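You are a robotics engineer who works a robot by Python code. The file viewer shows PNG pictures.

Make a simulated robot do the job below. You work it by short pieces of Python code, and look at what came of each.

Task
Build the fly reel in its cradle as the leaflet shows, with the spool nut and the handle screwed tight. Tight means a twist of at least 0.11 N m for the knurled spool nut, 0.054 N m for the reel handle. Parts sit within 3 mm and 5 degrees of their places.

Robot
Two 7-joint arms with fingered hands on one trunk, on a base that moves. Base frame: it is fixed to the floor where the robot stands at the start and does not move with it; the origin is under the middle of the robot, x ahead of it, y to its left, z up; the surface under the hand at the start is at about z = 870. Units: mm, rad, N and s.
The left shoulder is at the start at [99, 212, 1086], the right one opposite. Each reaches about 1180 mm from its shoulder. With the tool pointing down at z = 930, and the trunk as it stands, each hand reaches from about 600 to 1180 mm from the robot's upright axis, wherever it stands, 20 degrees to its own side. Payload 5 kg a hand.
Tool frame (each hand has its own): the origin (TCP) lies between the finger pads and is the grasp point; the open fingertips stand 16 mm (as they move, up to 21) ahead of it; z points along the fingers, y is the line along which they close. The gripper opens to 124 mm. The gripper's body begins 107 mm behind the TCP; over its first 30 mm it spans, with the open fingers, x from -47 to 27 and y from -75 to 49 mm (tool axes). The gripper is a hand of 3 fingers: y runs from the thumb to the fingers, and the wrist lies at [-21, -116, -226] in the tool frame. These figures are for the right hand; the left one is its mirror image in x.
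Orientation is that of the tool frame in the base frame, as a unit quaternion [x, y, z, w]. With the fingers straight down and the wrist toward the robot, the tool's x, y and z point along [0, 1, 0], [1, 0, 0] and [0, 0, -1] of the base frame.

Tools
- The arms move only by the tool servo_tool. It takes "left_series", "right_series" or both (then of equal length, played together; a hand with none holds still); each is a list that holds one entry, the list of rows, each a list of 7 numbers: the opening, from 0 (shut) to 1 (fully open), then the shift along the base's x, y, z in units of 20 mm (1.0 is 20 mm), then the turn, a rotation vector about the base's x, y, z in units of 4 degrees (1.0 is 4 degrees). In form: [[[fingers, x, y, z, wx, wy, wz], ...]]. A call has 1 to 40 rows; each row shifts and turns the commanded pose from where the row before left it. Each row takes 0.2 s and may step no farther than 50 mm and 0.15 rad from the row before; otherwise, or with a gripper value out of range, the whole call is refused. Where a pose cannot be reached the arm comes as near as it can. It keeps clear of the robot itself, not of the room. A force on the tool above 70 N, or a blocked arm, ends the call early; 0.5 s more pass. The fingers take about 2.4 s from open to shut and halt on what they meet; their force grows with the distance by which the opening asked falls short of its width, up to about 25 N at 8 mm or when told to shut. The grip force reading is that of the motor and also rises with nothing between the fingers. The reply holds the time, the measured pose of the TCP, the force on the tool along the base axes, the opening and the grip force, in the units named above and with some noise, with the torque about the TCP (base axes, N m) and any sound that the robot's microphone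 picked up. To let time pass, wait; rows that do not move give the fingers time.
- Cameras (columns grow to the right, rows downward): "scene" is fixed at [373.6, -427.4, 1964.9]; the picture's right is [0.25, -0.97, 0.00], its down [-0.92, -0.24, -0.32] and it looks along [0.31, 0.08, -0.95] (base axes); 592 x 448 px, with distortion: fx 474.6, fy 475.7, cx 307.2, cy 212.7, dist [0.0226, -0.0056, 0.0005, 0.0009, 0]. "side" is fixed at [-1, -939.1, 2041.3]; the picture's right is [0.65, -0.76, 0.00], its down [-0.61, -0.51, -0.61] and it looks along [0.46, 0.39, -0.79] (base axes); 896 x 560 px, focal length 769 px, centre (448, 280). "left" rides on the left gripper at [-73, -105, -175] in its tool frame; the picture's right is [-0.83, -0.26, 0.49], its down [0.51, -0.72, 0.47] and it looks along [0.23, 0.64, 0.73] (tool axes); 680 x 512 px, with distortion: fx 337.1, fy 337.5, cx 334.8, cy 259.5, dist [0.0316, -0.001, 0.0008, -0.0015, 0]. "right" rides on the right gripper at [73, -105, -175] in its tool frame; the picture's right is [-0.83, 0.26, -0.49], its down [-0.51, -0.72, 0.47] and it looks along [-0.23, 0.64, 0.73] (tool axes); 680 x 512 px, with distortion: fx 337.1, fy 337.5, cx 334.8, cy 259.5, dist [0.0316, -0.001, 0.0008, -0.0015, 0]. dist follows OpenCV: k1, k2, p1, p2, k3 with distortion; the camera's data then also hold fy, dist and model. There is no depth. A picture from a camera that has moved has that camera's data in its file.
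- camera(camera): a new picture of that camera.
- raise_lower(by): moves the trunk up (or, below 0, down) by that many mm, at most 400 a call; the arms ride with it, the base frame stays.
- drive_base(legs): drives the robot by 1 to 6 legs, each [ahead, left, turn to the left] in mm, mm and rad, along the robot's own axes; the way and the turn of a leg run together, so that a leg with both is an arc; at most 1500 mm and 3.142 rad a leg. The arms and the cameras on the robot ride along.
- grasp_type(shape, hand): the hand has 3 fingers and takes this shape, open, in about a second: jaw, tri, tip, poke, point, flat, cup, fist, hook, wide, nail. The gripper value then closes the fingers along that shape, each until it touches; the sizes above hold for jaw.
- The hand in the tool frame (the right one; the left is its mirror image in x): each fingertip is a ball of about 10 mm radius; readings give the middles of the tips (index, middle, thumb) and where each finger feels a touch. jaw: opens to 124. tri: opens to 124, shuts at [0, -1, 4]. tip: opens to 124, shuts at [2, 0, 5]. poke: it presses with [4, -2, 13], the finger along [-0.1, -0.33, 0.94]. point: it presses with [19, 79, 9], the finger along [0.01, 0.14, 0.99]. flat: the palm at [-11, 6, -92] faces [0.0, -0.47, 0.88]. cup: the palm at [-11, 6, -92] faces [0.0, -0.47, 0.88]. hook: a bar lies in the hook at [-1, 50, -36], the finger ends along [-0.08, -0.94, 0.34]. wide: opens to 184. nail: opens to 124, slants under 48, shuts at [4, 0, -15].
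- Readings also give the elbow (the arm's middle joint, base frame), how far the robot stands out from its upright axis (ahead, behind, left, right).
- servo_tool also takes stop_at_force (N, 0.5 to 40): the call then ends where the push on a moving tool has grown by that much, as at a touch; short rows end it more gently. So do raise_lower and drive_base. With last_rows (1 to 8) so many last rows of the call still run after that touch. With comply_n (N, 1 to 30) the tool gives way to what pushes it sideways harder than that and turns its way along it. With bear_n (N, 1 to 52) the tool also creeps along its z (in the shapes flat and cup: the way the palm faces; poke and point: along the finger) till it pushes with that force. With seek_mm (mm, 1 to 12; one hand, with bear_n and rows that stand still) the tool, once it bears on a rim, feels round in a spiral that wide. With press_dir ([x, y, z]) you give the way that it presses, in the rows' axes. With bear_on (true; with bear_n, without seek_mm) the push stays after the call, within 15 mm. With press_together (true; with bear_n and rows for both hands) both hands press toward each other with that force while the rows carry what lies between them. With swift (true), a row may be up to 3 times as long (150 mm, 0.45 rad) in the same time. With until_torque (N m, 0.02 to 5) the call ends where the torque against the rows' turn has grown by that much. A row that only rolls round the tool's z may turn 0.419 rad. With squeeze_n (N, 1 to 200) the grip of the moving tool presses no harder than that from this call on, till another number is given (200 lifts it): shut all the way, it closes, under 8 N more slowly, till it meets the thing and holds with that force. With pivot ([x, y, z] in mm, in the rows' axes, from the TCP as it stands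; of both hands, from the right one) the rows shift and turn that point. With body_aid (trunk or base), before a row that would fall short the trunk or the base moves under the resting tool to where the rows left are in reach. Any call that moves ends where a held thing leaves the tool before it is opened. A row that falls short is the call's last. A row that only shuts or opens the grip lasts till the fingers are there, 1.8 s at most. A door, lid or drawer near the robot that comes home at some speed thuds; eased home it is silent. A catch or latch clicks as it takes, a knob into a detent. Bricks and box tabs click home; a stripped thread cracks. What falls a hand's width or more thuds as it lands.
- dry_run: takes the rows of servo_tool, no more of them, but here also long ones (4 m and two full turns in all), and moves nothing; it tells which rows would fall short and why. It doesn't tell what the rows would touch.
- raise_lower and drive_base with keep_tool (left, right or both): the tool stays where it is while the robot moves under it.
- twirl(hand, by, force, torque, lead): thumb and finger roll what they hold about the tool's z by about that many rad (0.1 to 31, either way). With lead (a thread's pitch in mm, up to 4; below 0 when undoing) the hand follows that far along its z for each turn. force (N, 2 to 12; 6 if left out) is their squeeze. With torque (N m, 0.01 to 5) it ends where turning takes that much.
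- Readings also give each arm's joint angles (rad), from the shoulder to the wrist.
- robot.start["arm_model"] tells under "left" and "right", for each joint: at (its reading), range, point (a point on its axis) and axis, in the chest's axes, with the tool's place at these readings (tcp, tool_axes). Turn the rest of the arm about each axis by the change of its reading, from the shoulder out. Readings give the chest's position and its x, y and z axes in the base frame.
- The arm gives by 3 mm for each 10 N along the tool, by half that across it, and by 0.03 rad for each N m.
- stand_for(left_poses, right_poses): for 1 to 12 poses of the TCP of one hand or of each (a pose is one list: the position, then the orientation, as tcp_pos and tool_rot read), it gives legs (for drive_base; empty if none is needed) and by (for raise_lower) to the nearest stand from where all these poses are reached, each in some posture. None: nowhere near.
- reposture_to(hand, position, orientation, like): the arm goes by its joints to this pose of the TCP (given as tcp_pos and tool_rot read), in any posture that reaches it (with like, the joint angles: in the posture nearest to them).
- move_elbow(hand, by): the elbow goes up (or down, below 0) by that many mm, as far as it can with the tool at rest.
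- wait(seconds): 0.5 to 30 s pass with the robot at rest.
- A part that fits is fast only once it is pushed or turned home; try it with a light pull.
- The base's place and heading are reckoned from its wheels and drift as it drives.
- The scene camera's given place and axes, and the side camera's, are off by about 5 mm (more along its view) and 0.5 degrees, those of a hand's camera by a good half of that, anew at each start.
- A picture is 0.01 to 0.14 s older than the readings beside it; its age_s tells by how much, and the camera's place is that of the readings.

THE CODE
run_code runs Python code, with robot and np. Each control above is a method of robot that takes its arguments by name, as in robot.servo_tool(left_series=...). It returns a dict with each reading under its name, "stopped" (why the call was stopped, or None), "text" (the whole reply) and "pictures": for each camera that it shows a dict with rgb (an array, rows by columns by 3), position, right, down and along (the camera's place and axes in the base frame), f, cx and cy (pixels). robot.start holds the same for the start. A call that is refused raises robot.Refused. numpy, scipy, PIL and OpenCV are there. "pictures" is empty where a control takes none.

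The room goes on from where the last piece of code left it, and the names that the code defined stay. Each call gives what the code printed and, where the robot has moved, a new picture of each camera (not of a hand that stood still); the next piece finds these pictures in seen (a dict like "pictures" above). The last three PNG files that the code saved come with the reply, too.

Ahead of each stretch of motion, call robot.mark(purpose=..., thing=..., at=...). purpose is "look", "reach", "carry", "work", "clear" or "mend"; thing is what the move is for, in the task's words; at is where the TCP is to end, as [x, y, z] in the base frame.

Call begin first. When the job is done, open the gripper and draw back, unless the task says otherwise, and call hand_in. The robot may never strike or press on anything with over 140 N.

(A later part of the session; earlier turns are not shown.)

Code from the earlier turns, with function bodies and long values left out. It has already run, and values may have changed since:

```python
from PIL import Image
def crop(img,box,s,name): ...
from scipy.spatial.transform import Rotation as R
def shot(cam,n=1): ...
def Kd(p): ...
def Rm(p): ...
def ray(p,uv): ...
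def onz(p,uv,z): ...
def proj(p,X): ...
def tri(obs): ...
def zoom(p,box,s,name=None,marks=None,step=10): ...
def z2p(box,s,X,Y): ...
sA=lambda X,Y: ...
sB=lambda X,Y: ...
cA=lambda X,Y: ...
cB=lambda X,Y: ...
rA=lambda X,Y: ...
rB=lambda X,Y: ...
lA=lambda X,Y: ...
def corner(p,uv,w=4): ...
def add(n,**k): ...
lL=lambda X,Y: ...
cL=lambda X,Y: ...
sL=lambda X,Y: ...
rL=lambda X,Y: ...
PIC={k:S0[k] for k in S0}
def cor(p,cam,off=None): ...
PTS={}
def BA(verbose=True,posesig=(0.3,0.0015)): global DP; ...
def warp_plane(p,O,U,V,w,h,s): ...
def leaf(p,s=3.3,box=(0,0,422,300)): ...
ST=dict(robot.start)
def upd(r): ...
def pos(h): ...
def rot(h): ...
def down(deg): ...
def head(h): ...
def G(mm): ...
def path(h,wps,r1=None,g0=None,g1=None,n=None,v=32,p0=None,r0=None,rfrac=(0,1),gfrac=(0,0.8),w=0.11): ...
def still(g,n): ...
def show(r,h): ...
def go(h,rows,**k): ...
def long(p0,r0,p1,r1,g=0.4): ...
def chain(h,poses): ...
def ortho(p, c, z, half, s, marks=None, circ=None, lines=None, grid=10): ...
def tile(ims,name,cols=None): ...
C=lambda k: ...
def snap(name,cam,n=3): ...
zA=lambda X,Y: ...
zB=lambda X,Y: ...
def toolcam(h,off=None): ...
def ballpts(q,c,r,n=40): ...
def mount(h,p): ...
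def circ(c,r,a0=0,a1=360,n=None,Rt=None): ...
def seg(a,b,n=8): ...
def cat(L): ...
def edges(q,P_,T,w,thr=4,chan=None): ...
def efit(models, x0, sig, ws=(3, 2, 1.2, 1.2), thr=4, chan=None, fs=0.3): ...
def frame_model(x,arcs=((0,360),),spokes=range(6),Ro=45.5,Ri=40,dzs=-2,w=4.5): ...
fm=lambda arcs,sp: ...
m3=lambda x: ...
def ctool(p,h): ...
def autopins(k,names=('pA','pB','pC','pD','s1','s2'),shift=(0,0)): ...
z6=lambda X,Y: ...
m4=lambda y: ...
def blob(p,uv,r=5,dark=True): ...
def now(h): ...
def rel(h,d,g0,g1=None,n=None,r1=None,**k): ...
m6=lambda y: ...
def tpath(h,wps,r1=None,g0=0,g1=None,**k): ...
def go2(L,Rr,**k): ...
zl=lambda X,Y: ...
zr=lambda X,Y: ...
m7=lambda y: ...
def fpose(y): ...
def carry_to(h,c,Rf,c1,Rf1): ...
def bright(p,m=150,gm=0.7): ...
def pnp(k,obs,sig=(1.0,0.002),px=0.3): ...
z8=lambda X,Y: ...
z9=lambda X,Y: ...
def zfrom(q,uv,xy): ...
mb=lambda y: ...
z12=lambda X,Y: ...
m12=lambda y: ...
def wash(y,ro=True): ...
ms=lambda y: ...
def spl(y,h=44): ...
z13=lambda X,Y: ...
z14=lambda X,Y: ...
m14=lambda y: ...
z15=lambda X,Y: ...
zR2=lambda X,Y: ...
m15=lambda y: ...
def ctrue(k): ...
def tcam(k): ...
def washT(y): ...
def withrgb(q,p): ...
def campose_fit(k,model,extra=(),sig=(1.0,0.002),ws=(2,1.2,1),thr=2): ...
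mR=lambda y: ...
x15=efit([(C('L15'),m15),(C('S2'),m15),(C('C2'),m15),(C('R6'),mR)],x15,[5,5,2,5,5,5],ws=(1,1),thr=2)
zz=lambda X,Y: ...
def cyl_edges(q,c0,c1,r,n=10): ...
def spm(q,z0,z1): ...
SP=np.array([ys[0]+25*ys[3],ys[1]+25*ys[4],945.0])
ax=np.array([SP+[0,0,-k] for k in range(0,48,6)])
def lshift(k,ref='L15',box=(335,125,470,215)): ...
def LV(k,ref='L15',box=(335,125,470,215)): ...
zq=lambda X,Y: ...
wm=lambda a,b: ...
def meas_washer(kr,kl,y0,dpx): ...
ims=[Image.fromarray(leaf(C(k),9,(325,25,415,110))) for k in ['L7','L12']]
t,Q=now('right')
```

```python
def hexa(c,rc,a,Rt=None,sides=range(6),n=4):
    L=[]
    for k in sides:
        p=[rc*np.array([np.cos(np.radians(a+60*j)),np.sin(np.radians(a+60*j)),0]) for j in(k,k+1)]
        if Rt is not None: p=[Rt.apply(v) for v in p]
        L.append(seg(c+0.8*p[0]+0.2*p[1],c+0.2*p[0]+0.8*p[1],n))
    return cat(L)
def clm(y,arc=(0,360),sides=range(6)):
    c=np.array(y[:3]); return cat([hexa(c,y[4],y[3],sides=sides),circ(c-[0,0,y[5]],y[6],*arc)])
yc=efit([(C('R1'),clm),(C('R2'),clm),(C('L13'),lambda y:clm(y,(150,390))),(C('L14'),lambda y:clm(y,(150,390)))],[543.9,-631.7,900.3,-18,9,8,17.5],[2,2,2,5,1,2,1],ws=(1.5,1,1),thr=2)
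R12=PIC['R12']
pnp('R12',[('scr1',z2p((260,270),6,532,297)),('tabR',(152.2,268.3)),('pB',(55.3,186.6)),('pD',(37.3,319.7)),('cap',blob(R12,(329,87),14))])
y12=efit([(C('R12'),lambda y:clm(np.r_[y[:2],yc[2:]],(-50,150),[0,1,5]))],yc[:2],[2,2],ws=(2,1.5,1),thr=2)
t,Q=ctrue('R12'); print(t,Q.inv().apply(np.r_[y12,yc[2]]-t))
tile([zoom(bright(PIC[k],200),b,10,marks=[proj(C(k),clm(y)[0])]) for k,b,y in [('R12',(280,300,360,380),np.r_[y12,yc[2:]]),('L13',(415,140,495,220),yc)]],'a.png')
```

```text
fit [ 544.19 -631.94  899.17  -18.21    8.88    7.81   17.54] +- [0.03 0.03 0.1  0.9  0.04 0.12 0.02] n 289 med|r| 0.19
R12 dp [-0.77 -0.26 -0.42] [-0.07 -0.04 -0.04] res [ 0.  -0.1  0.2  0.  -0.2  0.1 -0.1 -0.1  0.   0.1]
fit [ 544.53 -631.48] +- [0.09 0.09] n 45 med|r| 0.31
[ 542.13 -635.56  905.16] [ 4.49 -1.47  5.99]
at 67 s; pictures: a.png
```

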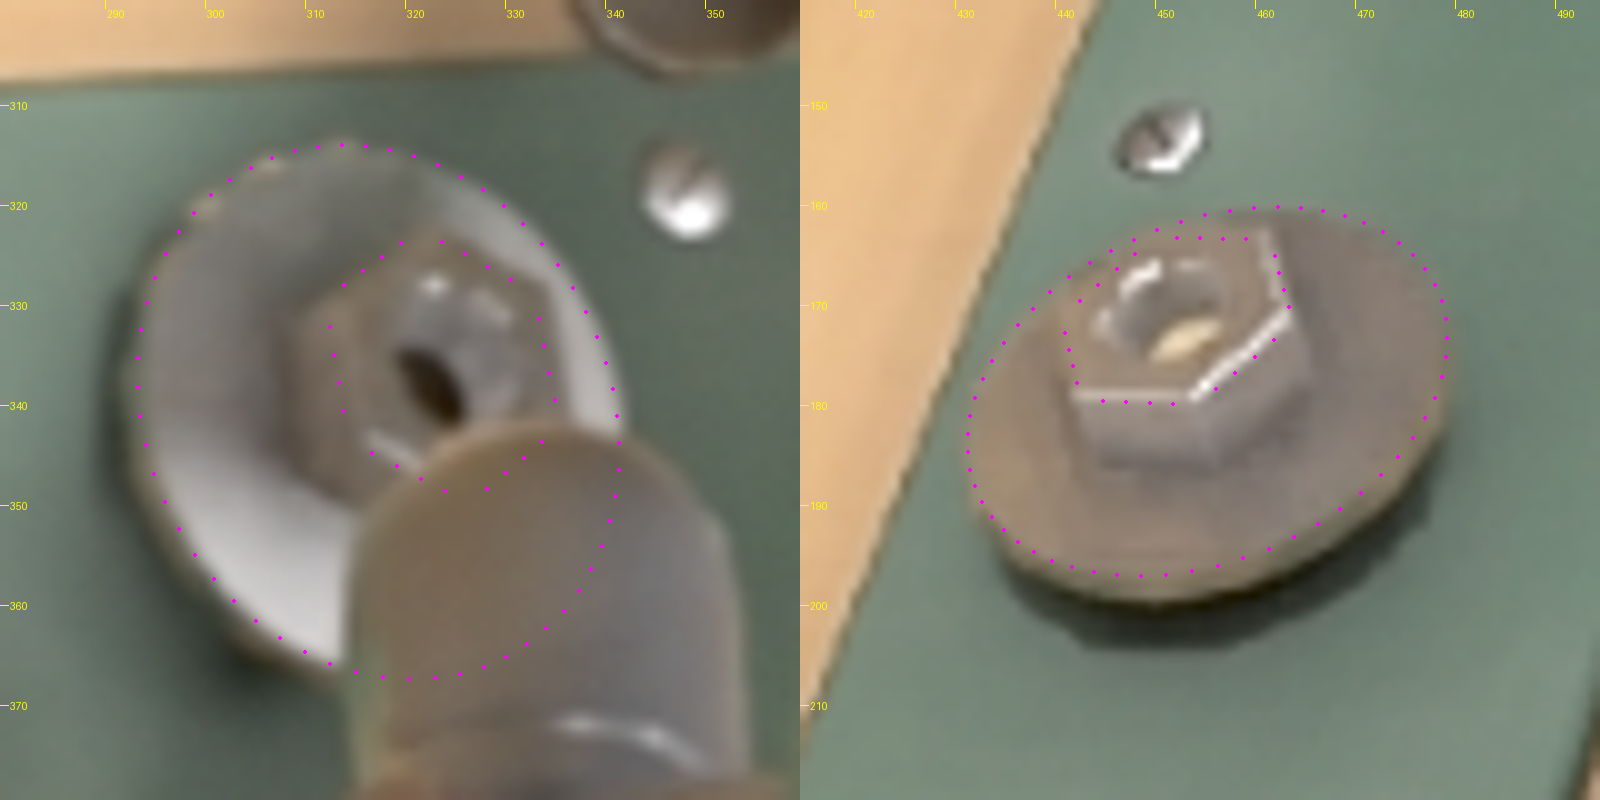

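```python
g=G(27)
r=go('right',[[g,0,0.4/20,-5/20,0,0,0]]*2+[[g,0,0,-4/20,0,0,0]]+[[g,0,0,-1.8/20,0,0,0]]*2,stop_at_force=2.5)
r=go('right',still(0,2),squeeze_n=8)
snap('R13','right'); snap('L24','left'); print(ctool(PIC['R13'],'right')[0])
tile([zoom(bright(PIC['R13'],200),(280,270,400,390),7),zoom(bright(PIC['L24'],200),(340,0,430,90),9)],'a.png')
```

```text
stopped: None | t 68.5
right [ 542.2 -634.3  887.2] head -48.16 tilt [ 0.38 -0.35] F [-0.5, -0.7, -0.1] M [-0.02, 0.03, 0.0] gap 27.1 gf 0.0 tips [[5.0, 23.5, -14.4], [-12.9, -3.6, -55.7], [2.5, -25.4, -16.1]]
  > right joints allow a turn about the tool's z of: [2.443, -4.014]
stopped: None | t 70.4
right [ 542.2 -634.3  887.6] head -48.16 tilt [ 0.38 -0.35] F [0.1, 0.4, 0.2] M [0.0, 0.04, 0.01] gap 10.2 gf 8.1 tips [[6.3, 13.1, -14.3], [-12.3, -4.1, -68.3], [2.9, -17.7, -17.0]]
  > left_mean force: [-0.07, -0.02, -0.04]
  > right_mean force: [0.27, 0.13, 0.08]
  > right_touch: [[3.9, 5.7, -10.1], -, [2.6, -10.1, -11.7]]
  > right joints allow a turn about the tool's z of: [2.443, -4.014]
[ 542.76 -634.39  888.47]
at 70 s; pictures: scene, right, side, a.png
```

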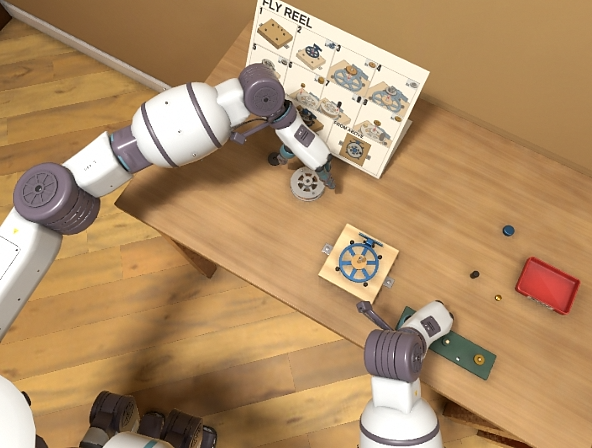

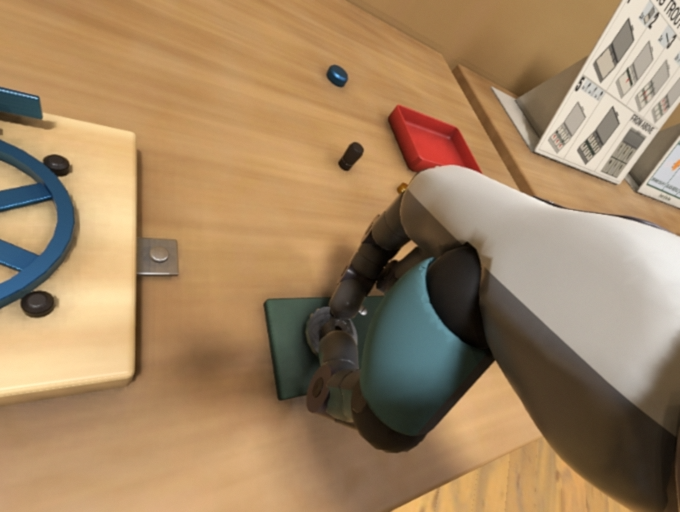

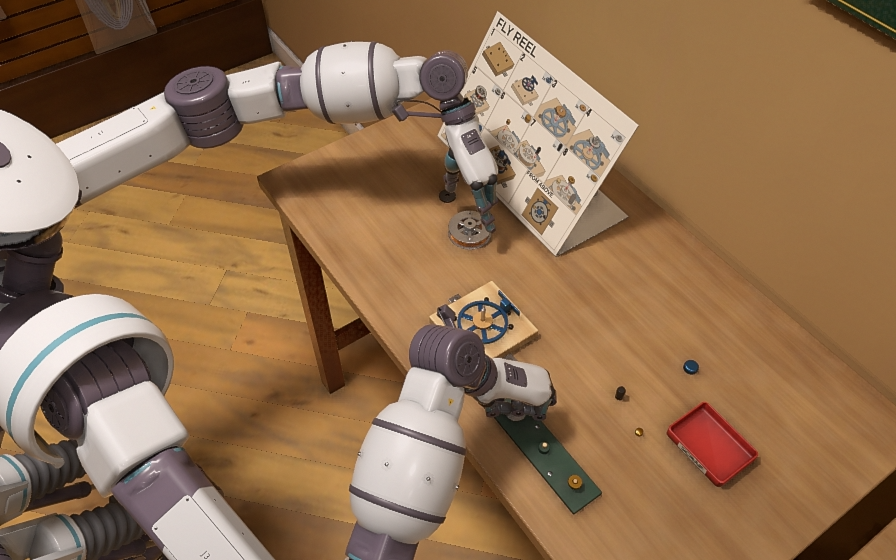

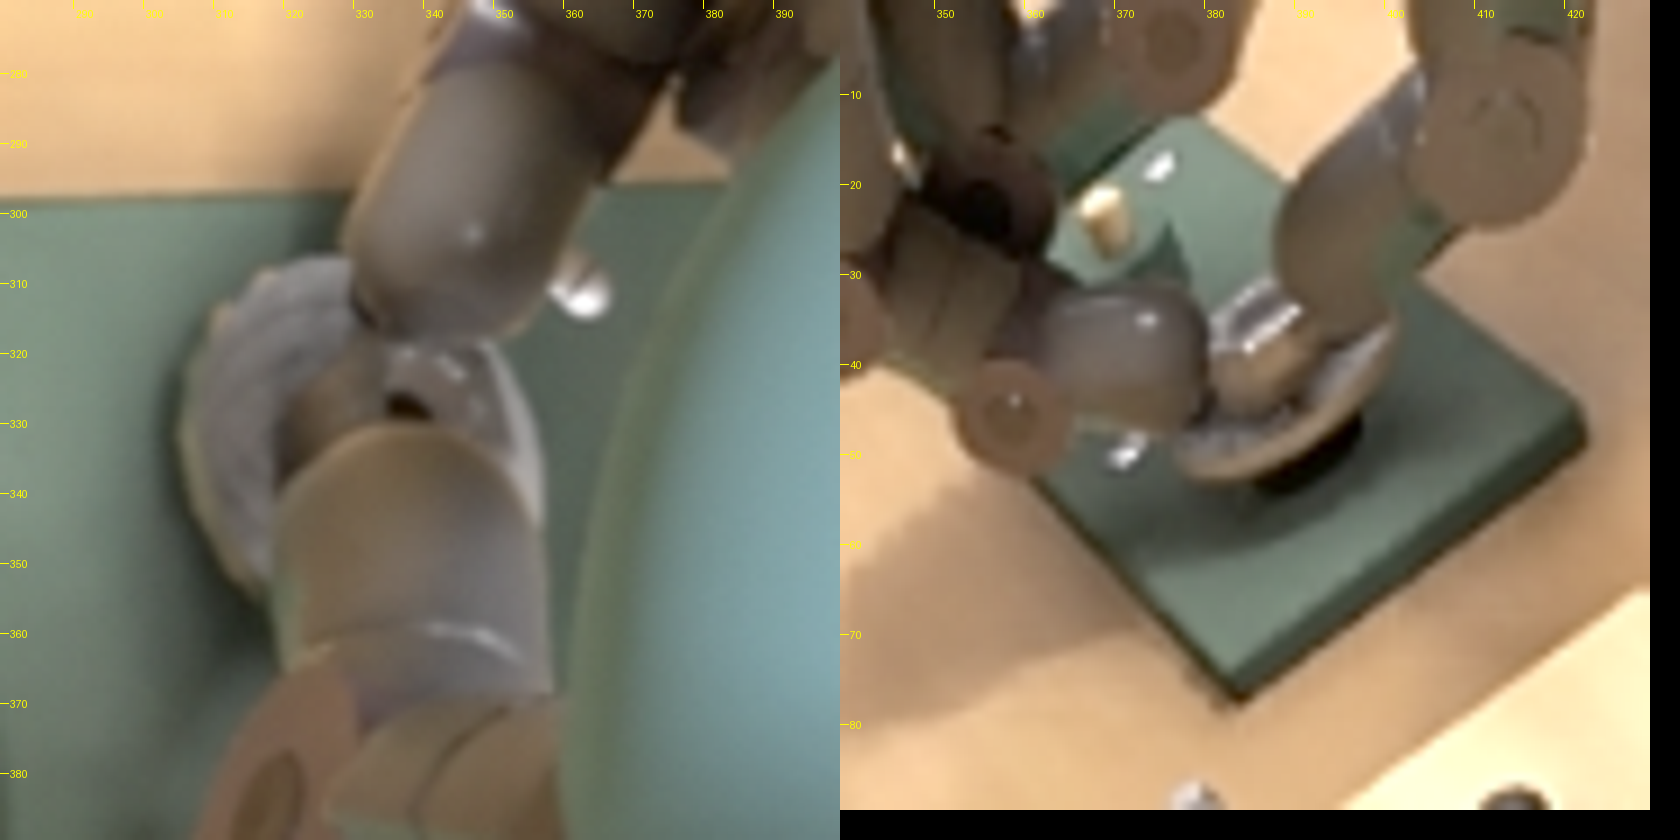

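```python
robot.mark(purpose='carry',thing='hex clutch plate',at=[645,-483,903])
r=go('right',[[0,0,0,d/20,0,0,0] for d in (4,7,9,12)])
print(ST.get('right_touch'))
Q1=down(-45); cl=np.array([3.5,-2.0,-0.5]); t1=SP+[0,0,6]-Q1.apply(cl)
t,Q=now('right')
rows=path('right',[t+[12,18,25],[625,-510,972],t1+[0,0,16]],Q1,0,0,n=10,p0=t,r0=Q)+[[0,0,0,-d/20,0,0,0] for d in (7,6,3)]
r=go('right',rows)
snap('R14','right'); snap('L25','left'); print(ctool(PIC['R14'],'right')[0],t1)
tile([zoom(bright(PIC['R14'],200),(225,260,395,430),5),zoom(bright(PIC['L25'],200),(340,45,425,130),10,marks=[proj(LV('L25','L23',(335,140,470,215)) if 0 else LV('L25'),ax)])],'a.png')
```

```text
stopped: None | t 71.6
right [ 541.5 -634.2  919.1] head -48.16 tilt [ 0.38 -0.35] F [-0.6, 0.8, -0.7] M [0.03, 0.01, 0.01] gap 10.1 gf 7.6 tips [[6.3, 13.1, -14.3], [-12.3, -2.3, -70.3], [2.9, -17.7, -17.0]]
  > right_touch: [[4.3, 5.7, -9.8], -, [3.2, -10.6, -12.0]]
  > right joints allow a turn about the tool's z of: [0.698, -4.014]
[[4.3, 5.7, -9.8], None, [3.2, -10.6, -12.0]]
stopped: None | t 74.5
right [ 644.2 -483.4  951.5] head -45.08 tilt [-0.56  0.14] F [0.0, 0.8, -1.4] M [0.01, 0.0, 0.0] gap 9.3 gf 8.0 tips [[6.3, 13.1, -14.3], [-12.6, -1.8, -71.6], [3.6, -17.7, -15.9]]
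  > right_touch: [[1.6, 6.1, -9.0], -, [3.1, -10.9, -12.3]]
  > right joints allow a turn about the tool's z of: [1.92, -4.189]
[ 643.71 -481.91  949.86] [ 645.45 -482.96  950.5 ]
at 75 s; pictures: scene, right, side, a.png
```

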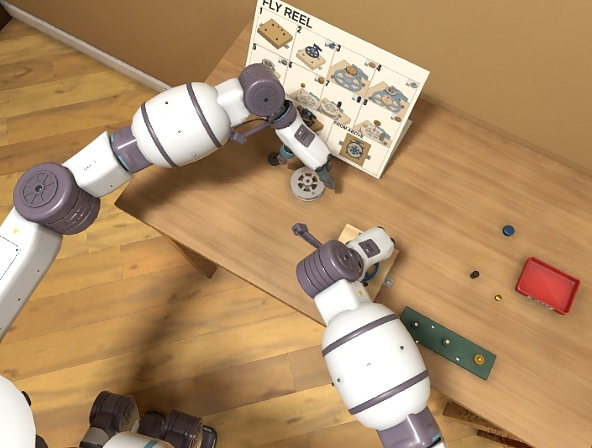

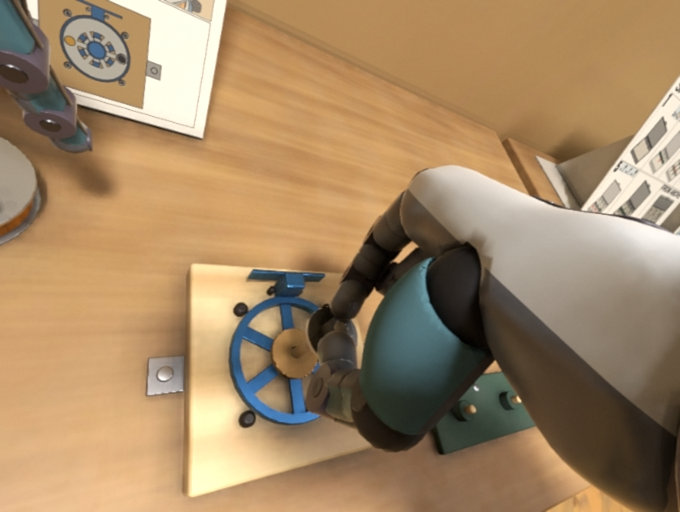

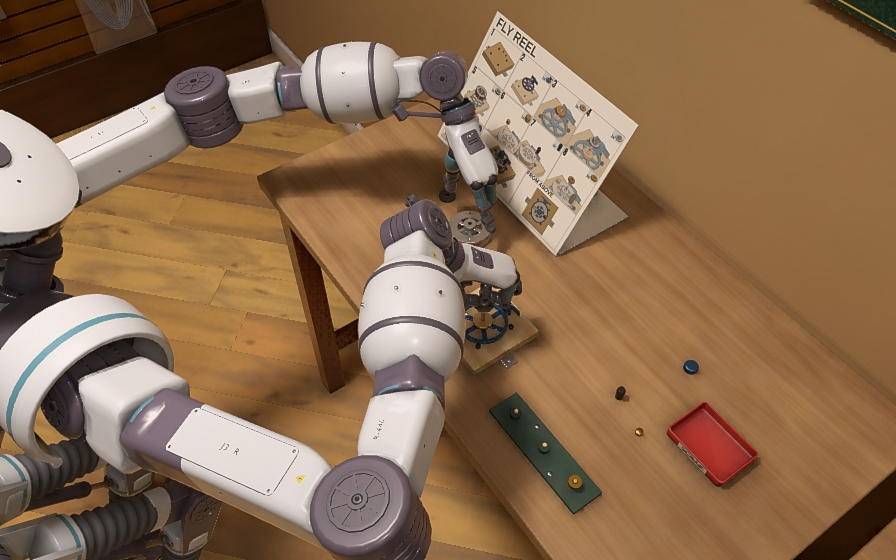

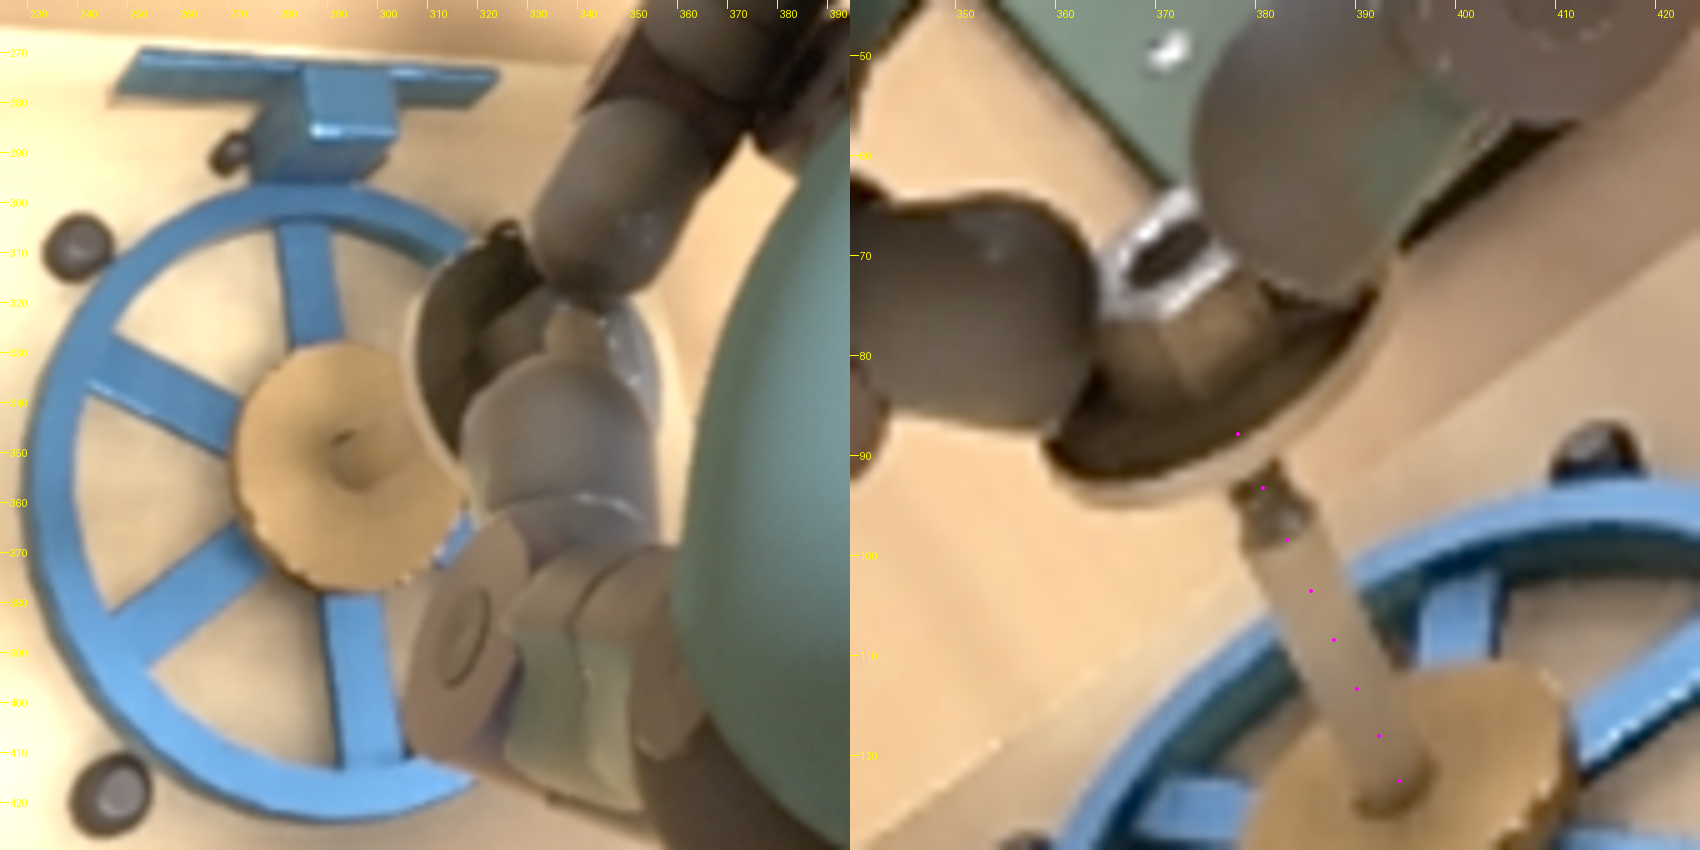

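```python
z5=lambda X,Y:z2p((225,260),5,X,Y)
campose_fit('R14',mR(x15),[('pA',z5(79,247)),('pC',z5(111,794)),('s1',z5(231,154))],ws=(3,2,1.2,1))
def disc(arcs,r=17.54,hole=None):
    def fn(y):
        Rt=R.from_euler('xy',y[3:5],degrees=True); c=np.array(y[:3])
        L=[circ(c,r,*a,Rt=Rt) for a in arcs]
        if hole: L.append(circ(c+Rt.apply([0,0,hole[0]]),hole[1],Rt=Rt,n=16))
        return cat(L)
    return fn
qL=LV('L25')
ht,res=tri([(qL,z2p((340,45),10,1169-850,255)),(C('R14'),z5(586,338))]); print(ht,res)
mL=disc([(5,125)],hole=(8.3,4.2)); mRr=disc([(0,95),(-125,-85)])
yy=efit([(qL,mL),(C('R14'),mRr)],[*(ht-[0,0,8.3]),0,0],[2,2,2,4,4],ws=(2,1.5,1,1),thr=2)
full=disc([(0,360)],hole=(8.3,4.2))
tile([zoom(bright(PIC['R14'],200),(290,290,370,370),10,marks=[proj(C('R14'),full(yy)[0])]),zoom(bright(PIC['L25'],200),(345,50,405,110),13,marks=[proj(qL,full(yy)[0]),proj(qL,ax)])],'a.png')
print(SP)
```

```text
R14 dp [ 1.7  -0.79 -3.68] [ 0.08  0.02 -0.05] med 0.27209019715348276
[ 644.35 -482.19  961.36] [array([-0.49, -0.03]), array([-0.3 ,  0.68])]
fit [ 643.84 -480.45  953.53   -1.33    2.75] +- [0.11 0.13 0.14 0.37 0.64] n 57 med|r| 0.08
[ 646.51 -479.07  945.  ]
at 75 s; pictures: a.png
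```

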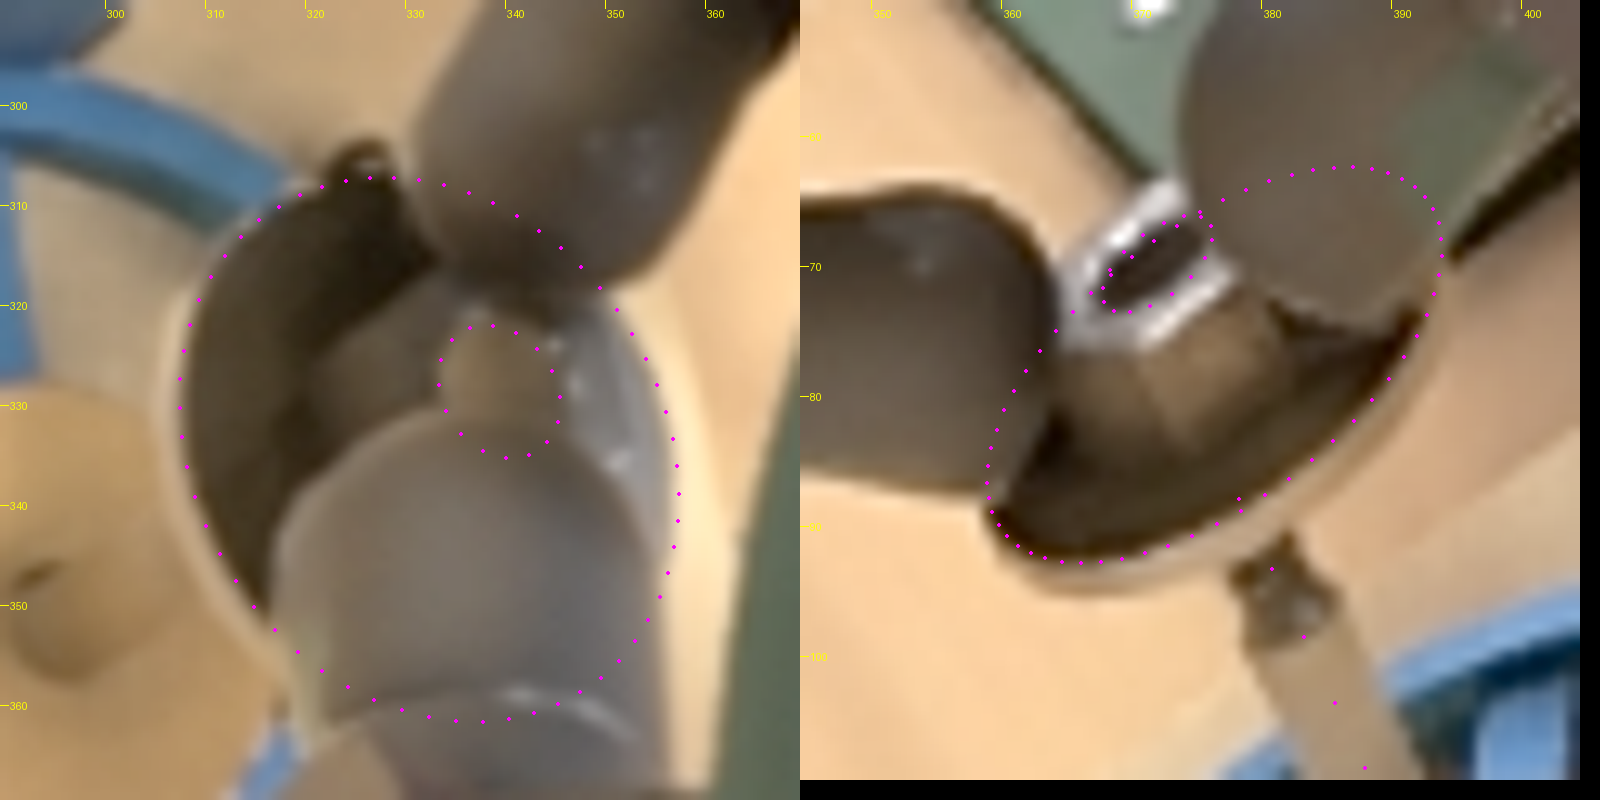

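```python
d=SP[:2]-yy[:2]
r=go('right',[[0,d[0]/20,d[1]/20,-1/20,0,0,0],[0,0,0,-1.7/20,0,0,0],[0,0,0,-1.5/20,0,0,0]])
snap('R15','right'); snap('L26','left'); print(ctool(PIC['R15'],'right')[0])
DP['R15']=DP['R14']*0.5
campose_fit('R15',mR(x15),[],ws=(3,2,1.2,1))
qL=LV('L26')
y2=efit([(qL,mL),(C('R15'),mRr)],yy+[d[0],d[1],-4.2,0,0],[2,2,2,2,2],ws=(2,1.5,1,1),thr=2)
tile([zoom(bright(PIC['R15'],200),(225,260,395,430),5,marks=[proj(C('R15'),full(y2)[0]),proj(C('R15'),mR(x15)[0])]),zoom(bright(PIC['L26'],200),(345,50,405,110),13,marks=[proj(qL,full(y2)[0]),proj(qL,ax)])],'a.png')
```

```text
stopped: None | t 75.4
right [ 646.9 -482.4  945.9] head -45.23 tilt [-0.4   0.08] F [-0.8, -0.1, -0.5] M [0.01, 0.0, -0.03] gap 9.3 gf 8.0 tips [[6.3, 13.1, -14.3], [-12.6, -1.8, -71.6], [3.6, -17.7, -15.9]]
  > right_touch: [[2.7, 6.2, -8.5], -, [3.6, -9.7, -11.8]]
  > right joints allow a turn about the tool's z of: [1.92, -4.189]
[ 646.43 -481.24  948.1 ]
R15 dp [ 0.78  0.06 -1.88] [ 0.02  0.03 -0.04] med 0.24698697272036996
fit [ 646.48 -479.83  949.91   -1.12    3.06] +- [0.09 0.13 0.14 0.38 0.58] n 57 med|r| 0.09
at 75 s; pictures: scene, right, side, a.png
```

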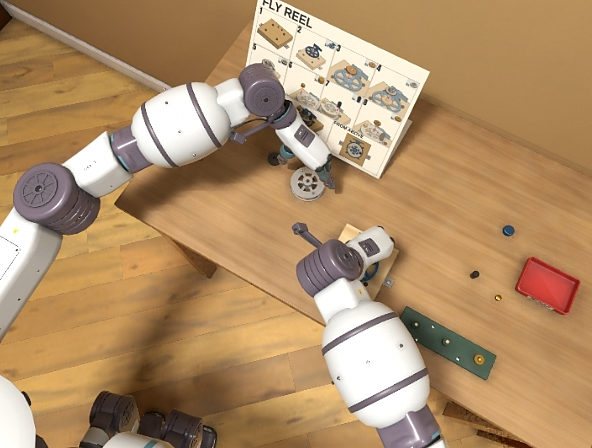

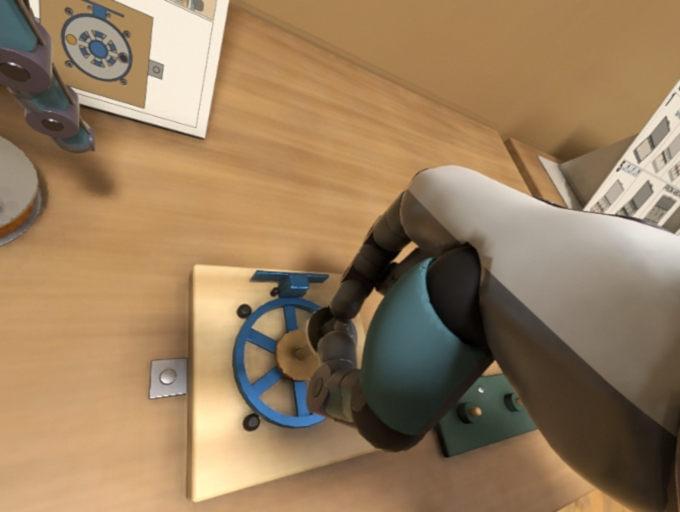

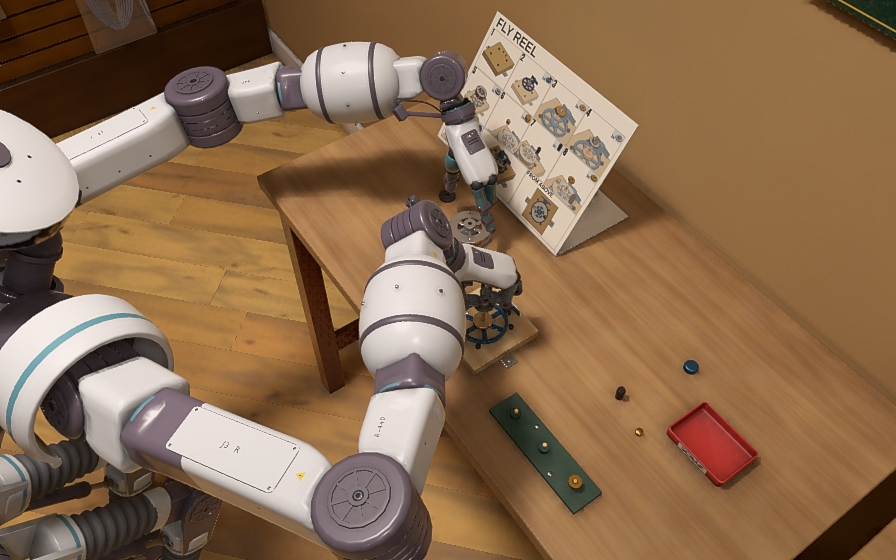

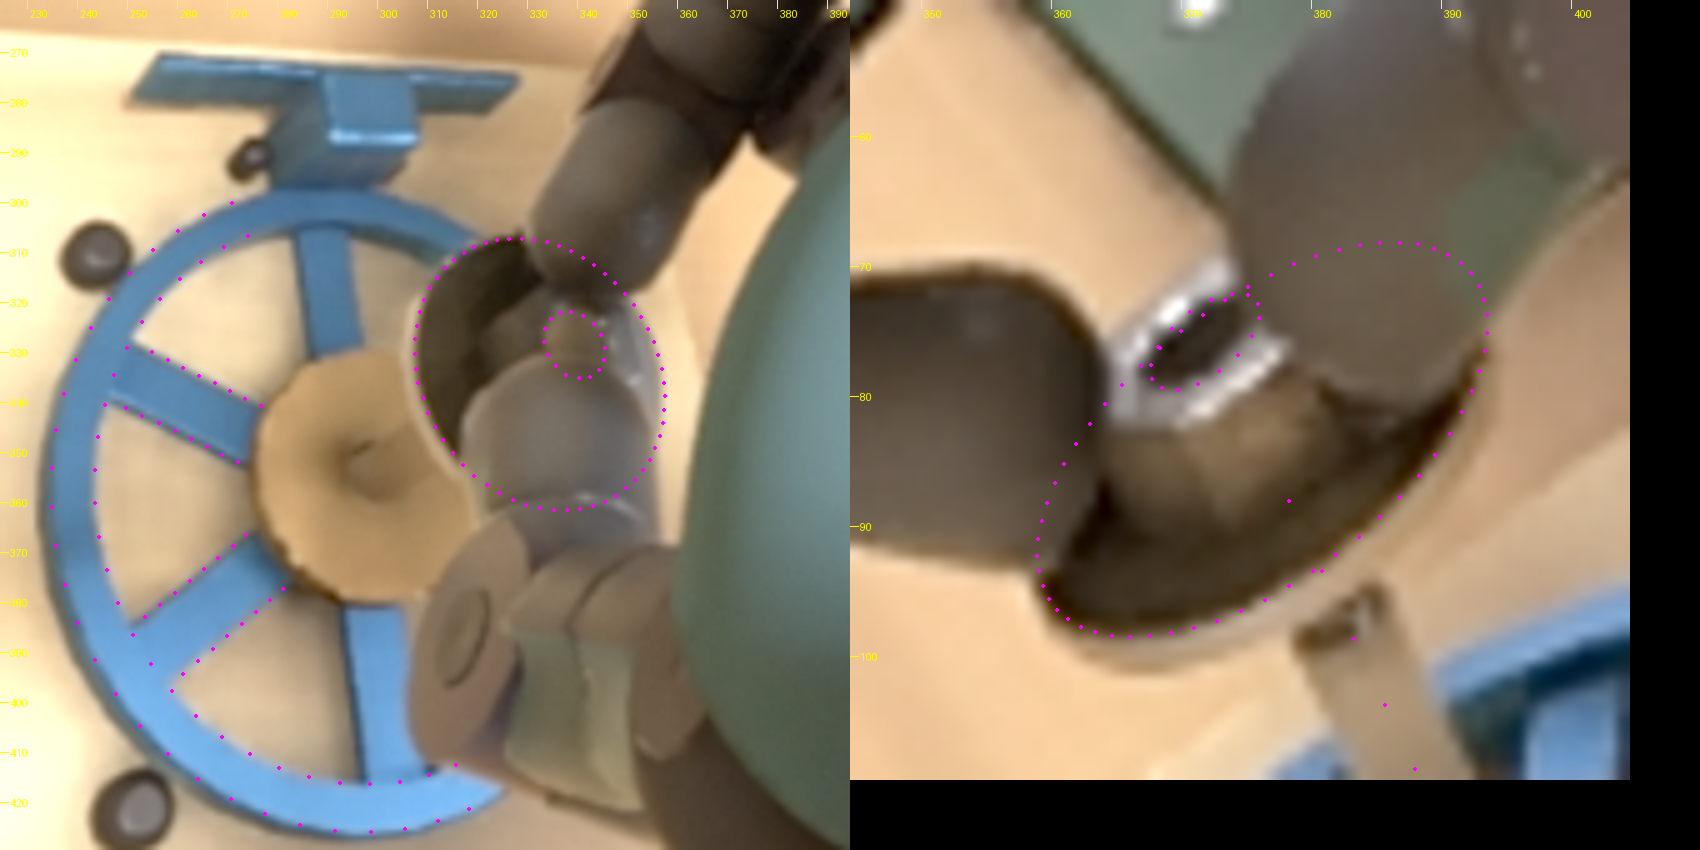

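```python
r=go('right',[[0,0.1/20,0.8/20,-1/20,0,0,0]]+[[0,0,0,-2/20,0,0,0]]*7+[[0,0,0,-4/20,0,0,0]]*6+[[0,0,0,-2/20,0,0,0]]*4,stop_at_force=3)
snap('R16','right'); snap('L27','left'); print(ctool(PIC['R16'],'right')[0])
tile([zoom(bright(PIC['R16'],200),(225,240,395,430),5),zoom(bright(PIC['L27'],200),(335,60,455,170),8)],'a.png')
```

```text
stopped: stopped in row 18 (right hand): the force on the tool changed by as much as was asked; the commanded pose now lies on the row's line, as far along as the tool got | t 79.6
right [ 646.6 -482.   902.8] head -45.18 tilt [-0.36 -0.03] F [-0.4, 0.4, 0.5] M [0.01, -0.01, -0.01] gap 9.2 gf 8.5 tips [[6.3, 13.3, -15.1], [-12.6, -1.8, -71.6], [3.6, -17.7, -15.9]]
  > right_touch: [[1.8, 5.5, -9.2], -, [3.0, -10.5, -10.6]]
  > right joints allow a turn about the tool's z of: [1.92, -4.189]
  > stopped in row 18 (right hand): the force on the tool changed by as much as was asked; the commanded pose now lies on the row's line, as far along as the tool got
[ 647.03 -480.95  902.53]
at 80 s; pictures: scene, right, side, a.png
```

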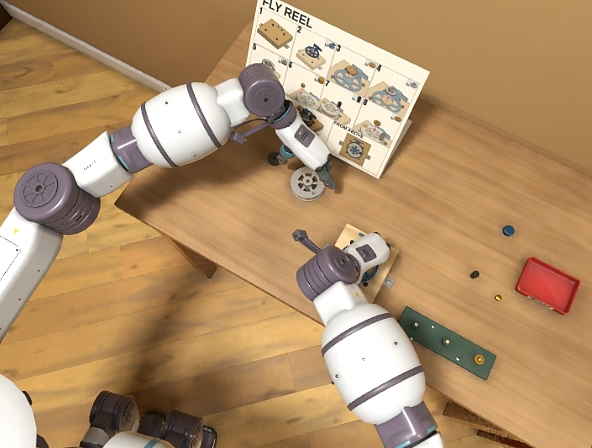

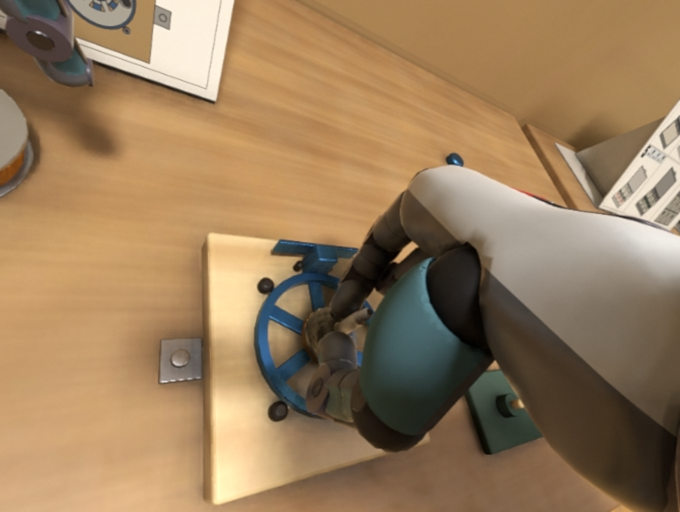

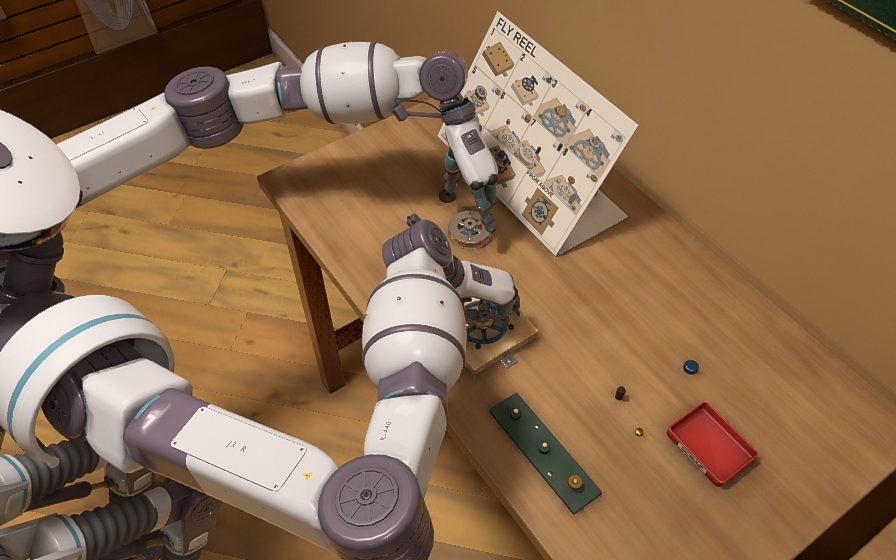

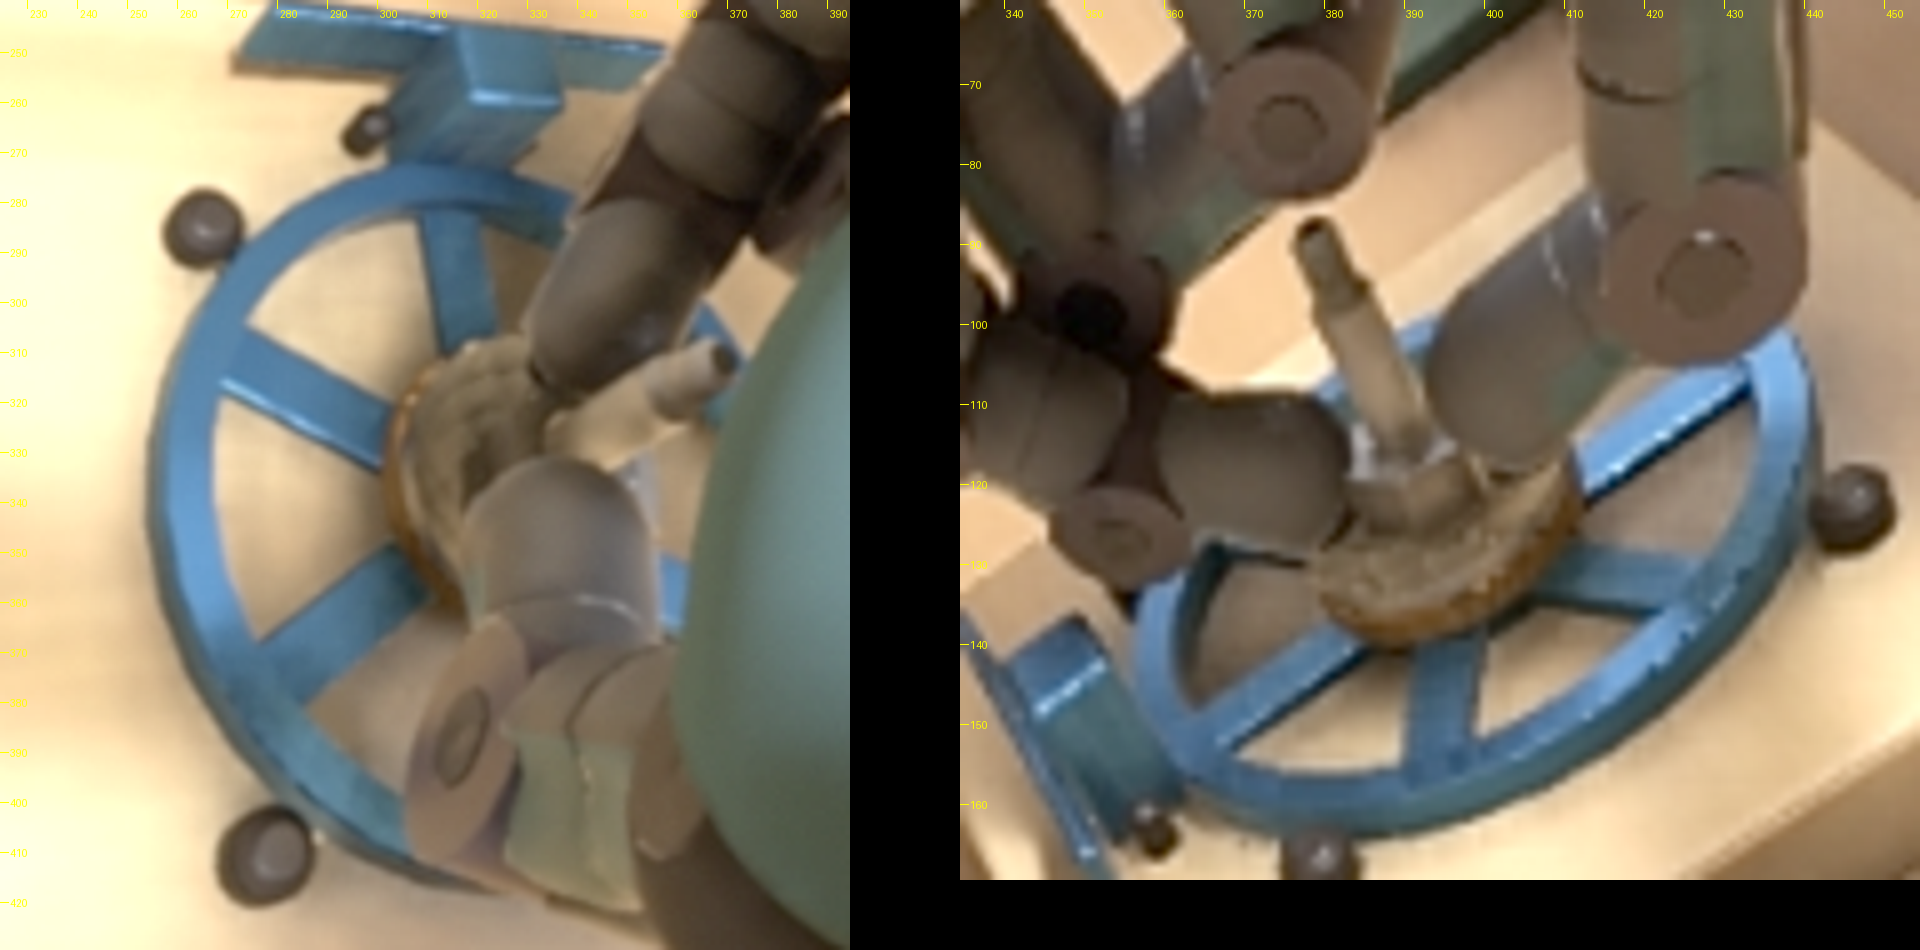

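```python
robot.mark(purpose='clear',thing='hex clutch plate',at=[647,-481,955])
t,Q=now('right')
r=go('right',still(G(24),2)+tpath('right',[t+[0,0,52]],None,G(24),G(24),n=4))
snap('R17','right')
robot.mark(purpose='reach',thing='counterweight',at=[651,-809,867])
r=go('right',tpath('right',[[647,-560,962],[650,-780,945],[651,-809,900]],down(-50),G(24),G(24),n=13))
snap('R18','right'); snap('L28','left',5); snap('S4','side',5); snap('C4','scene',5); print(ctool(PIC['R18'],'right')[0])
tile([zoom(PIC['L28'],(310,295,440,435),7),zoom(bright(PIC['L28'],200),(335,60,455,170),8)],'a.png')
tile([zoom(PIC['L1'],(245,160,300,210),14),zoom(PIC['L4'],(225,145,285,200),14),zoom(PIC['L2'],(205,128,265,183),14),zoom(PIC['left'],(618,262,668,312),16)],'b.png',2)
zoom(bright(PIC['R18'],200),(270,270,400,410),7,'c.png')
```

```text
stopped: None | t 82.1
right [ 646.7 -483.1  955.6] head -45.08 tilt [-0.26  0.02] F [-0.7, -0.7, -0.8] M [-0.02, -0.01, -0.02] gap 24.4 gf 0.1 tips [[5.5, 21.7, -13.7], [-13.4, -4.2, -56.4], [3.1, -22.6, -16.5]]
  > right joints allow a turn about the tool's z of: [1.92, -4.189]
stopped: None | t 85.2
right [ 650.9 -810.8  900.4] head -49.87 tilt [ 0.29 -0.14] F [0.3, -0.5, -0.1] M [0.03, 0.0, -0.02] gap 24.4 gf 0.0 tips [[5.5, 21.7, -13.7], [-13.4, -4.2, -56.4], [3.1, -22.6, -16.5]]
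  > right joints allow a turn about the tool's z of: [2.618, -2.443]
[ 649.87 -810.4   901.65]
at 85 s; pictures: scene, right, side, a.png, b.png, c.png
```

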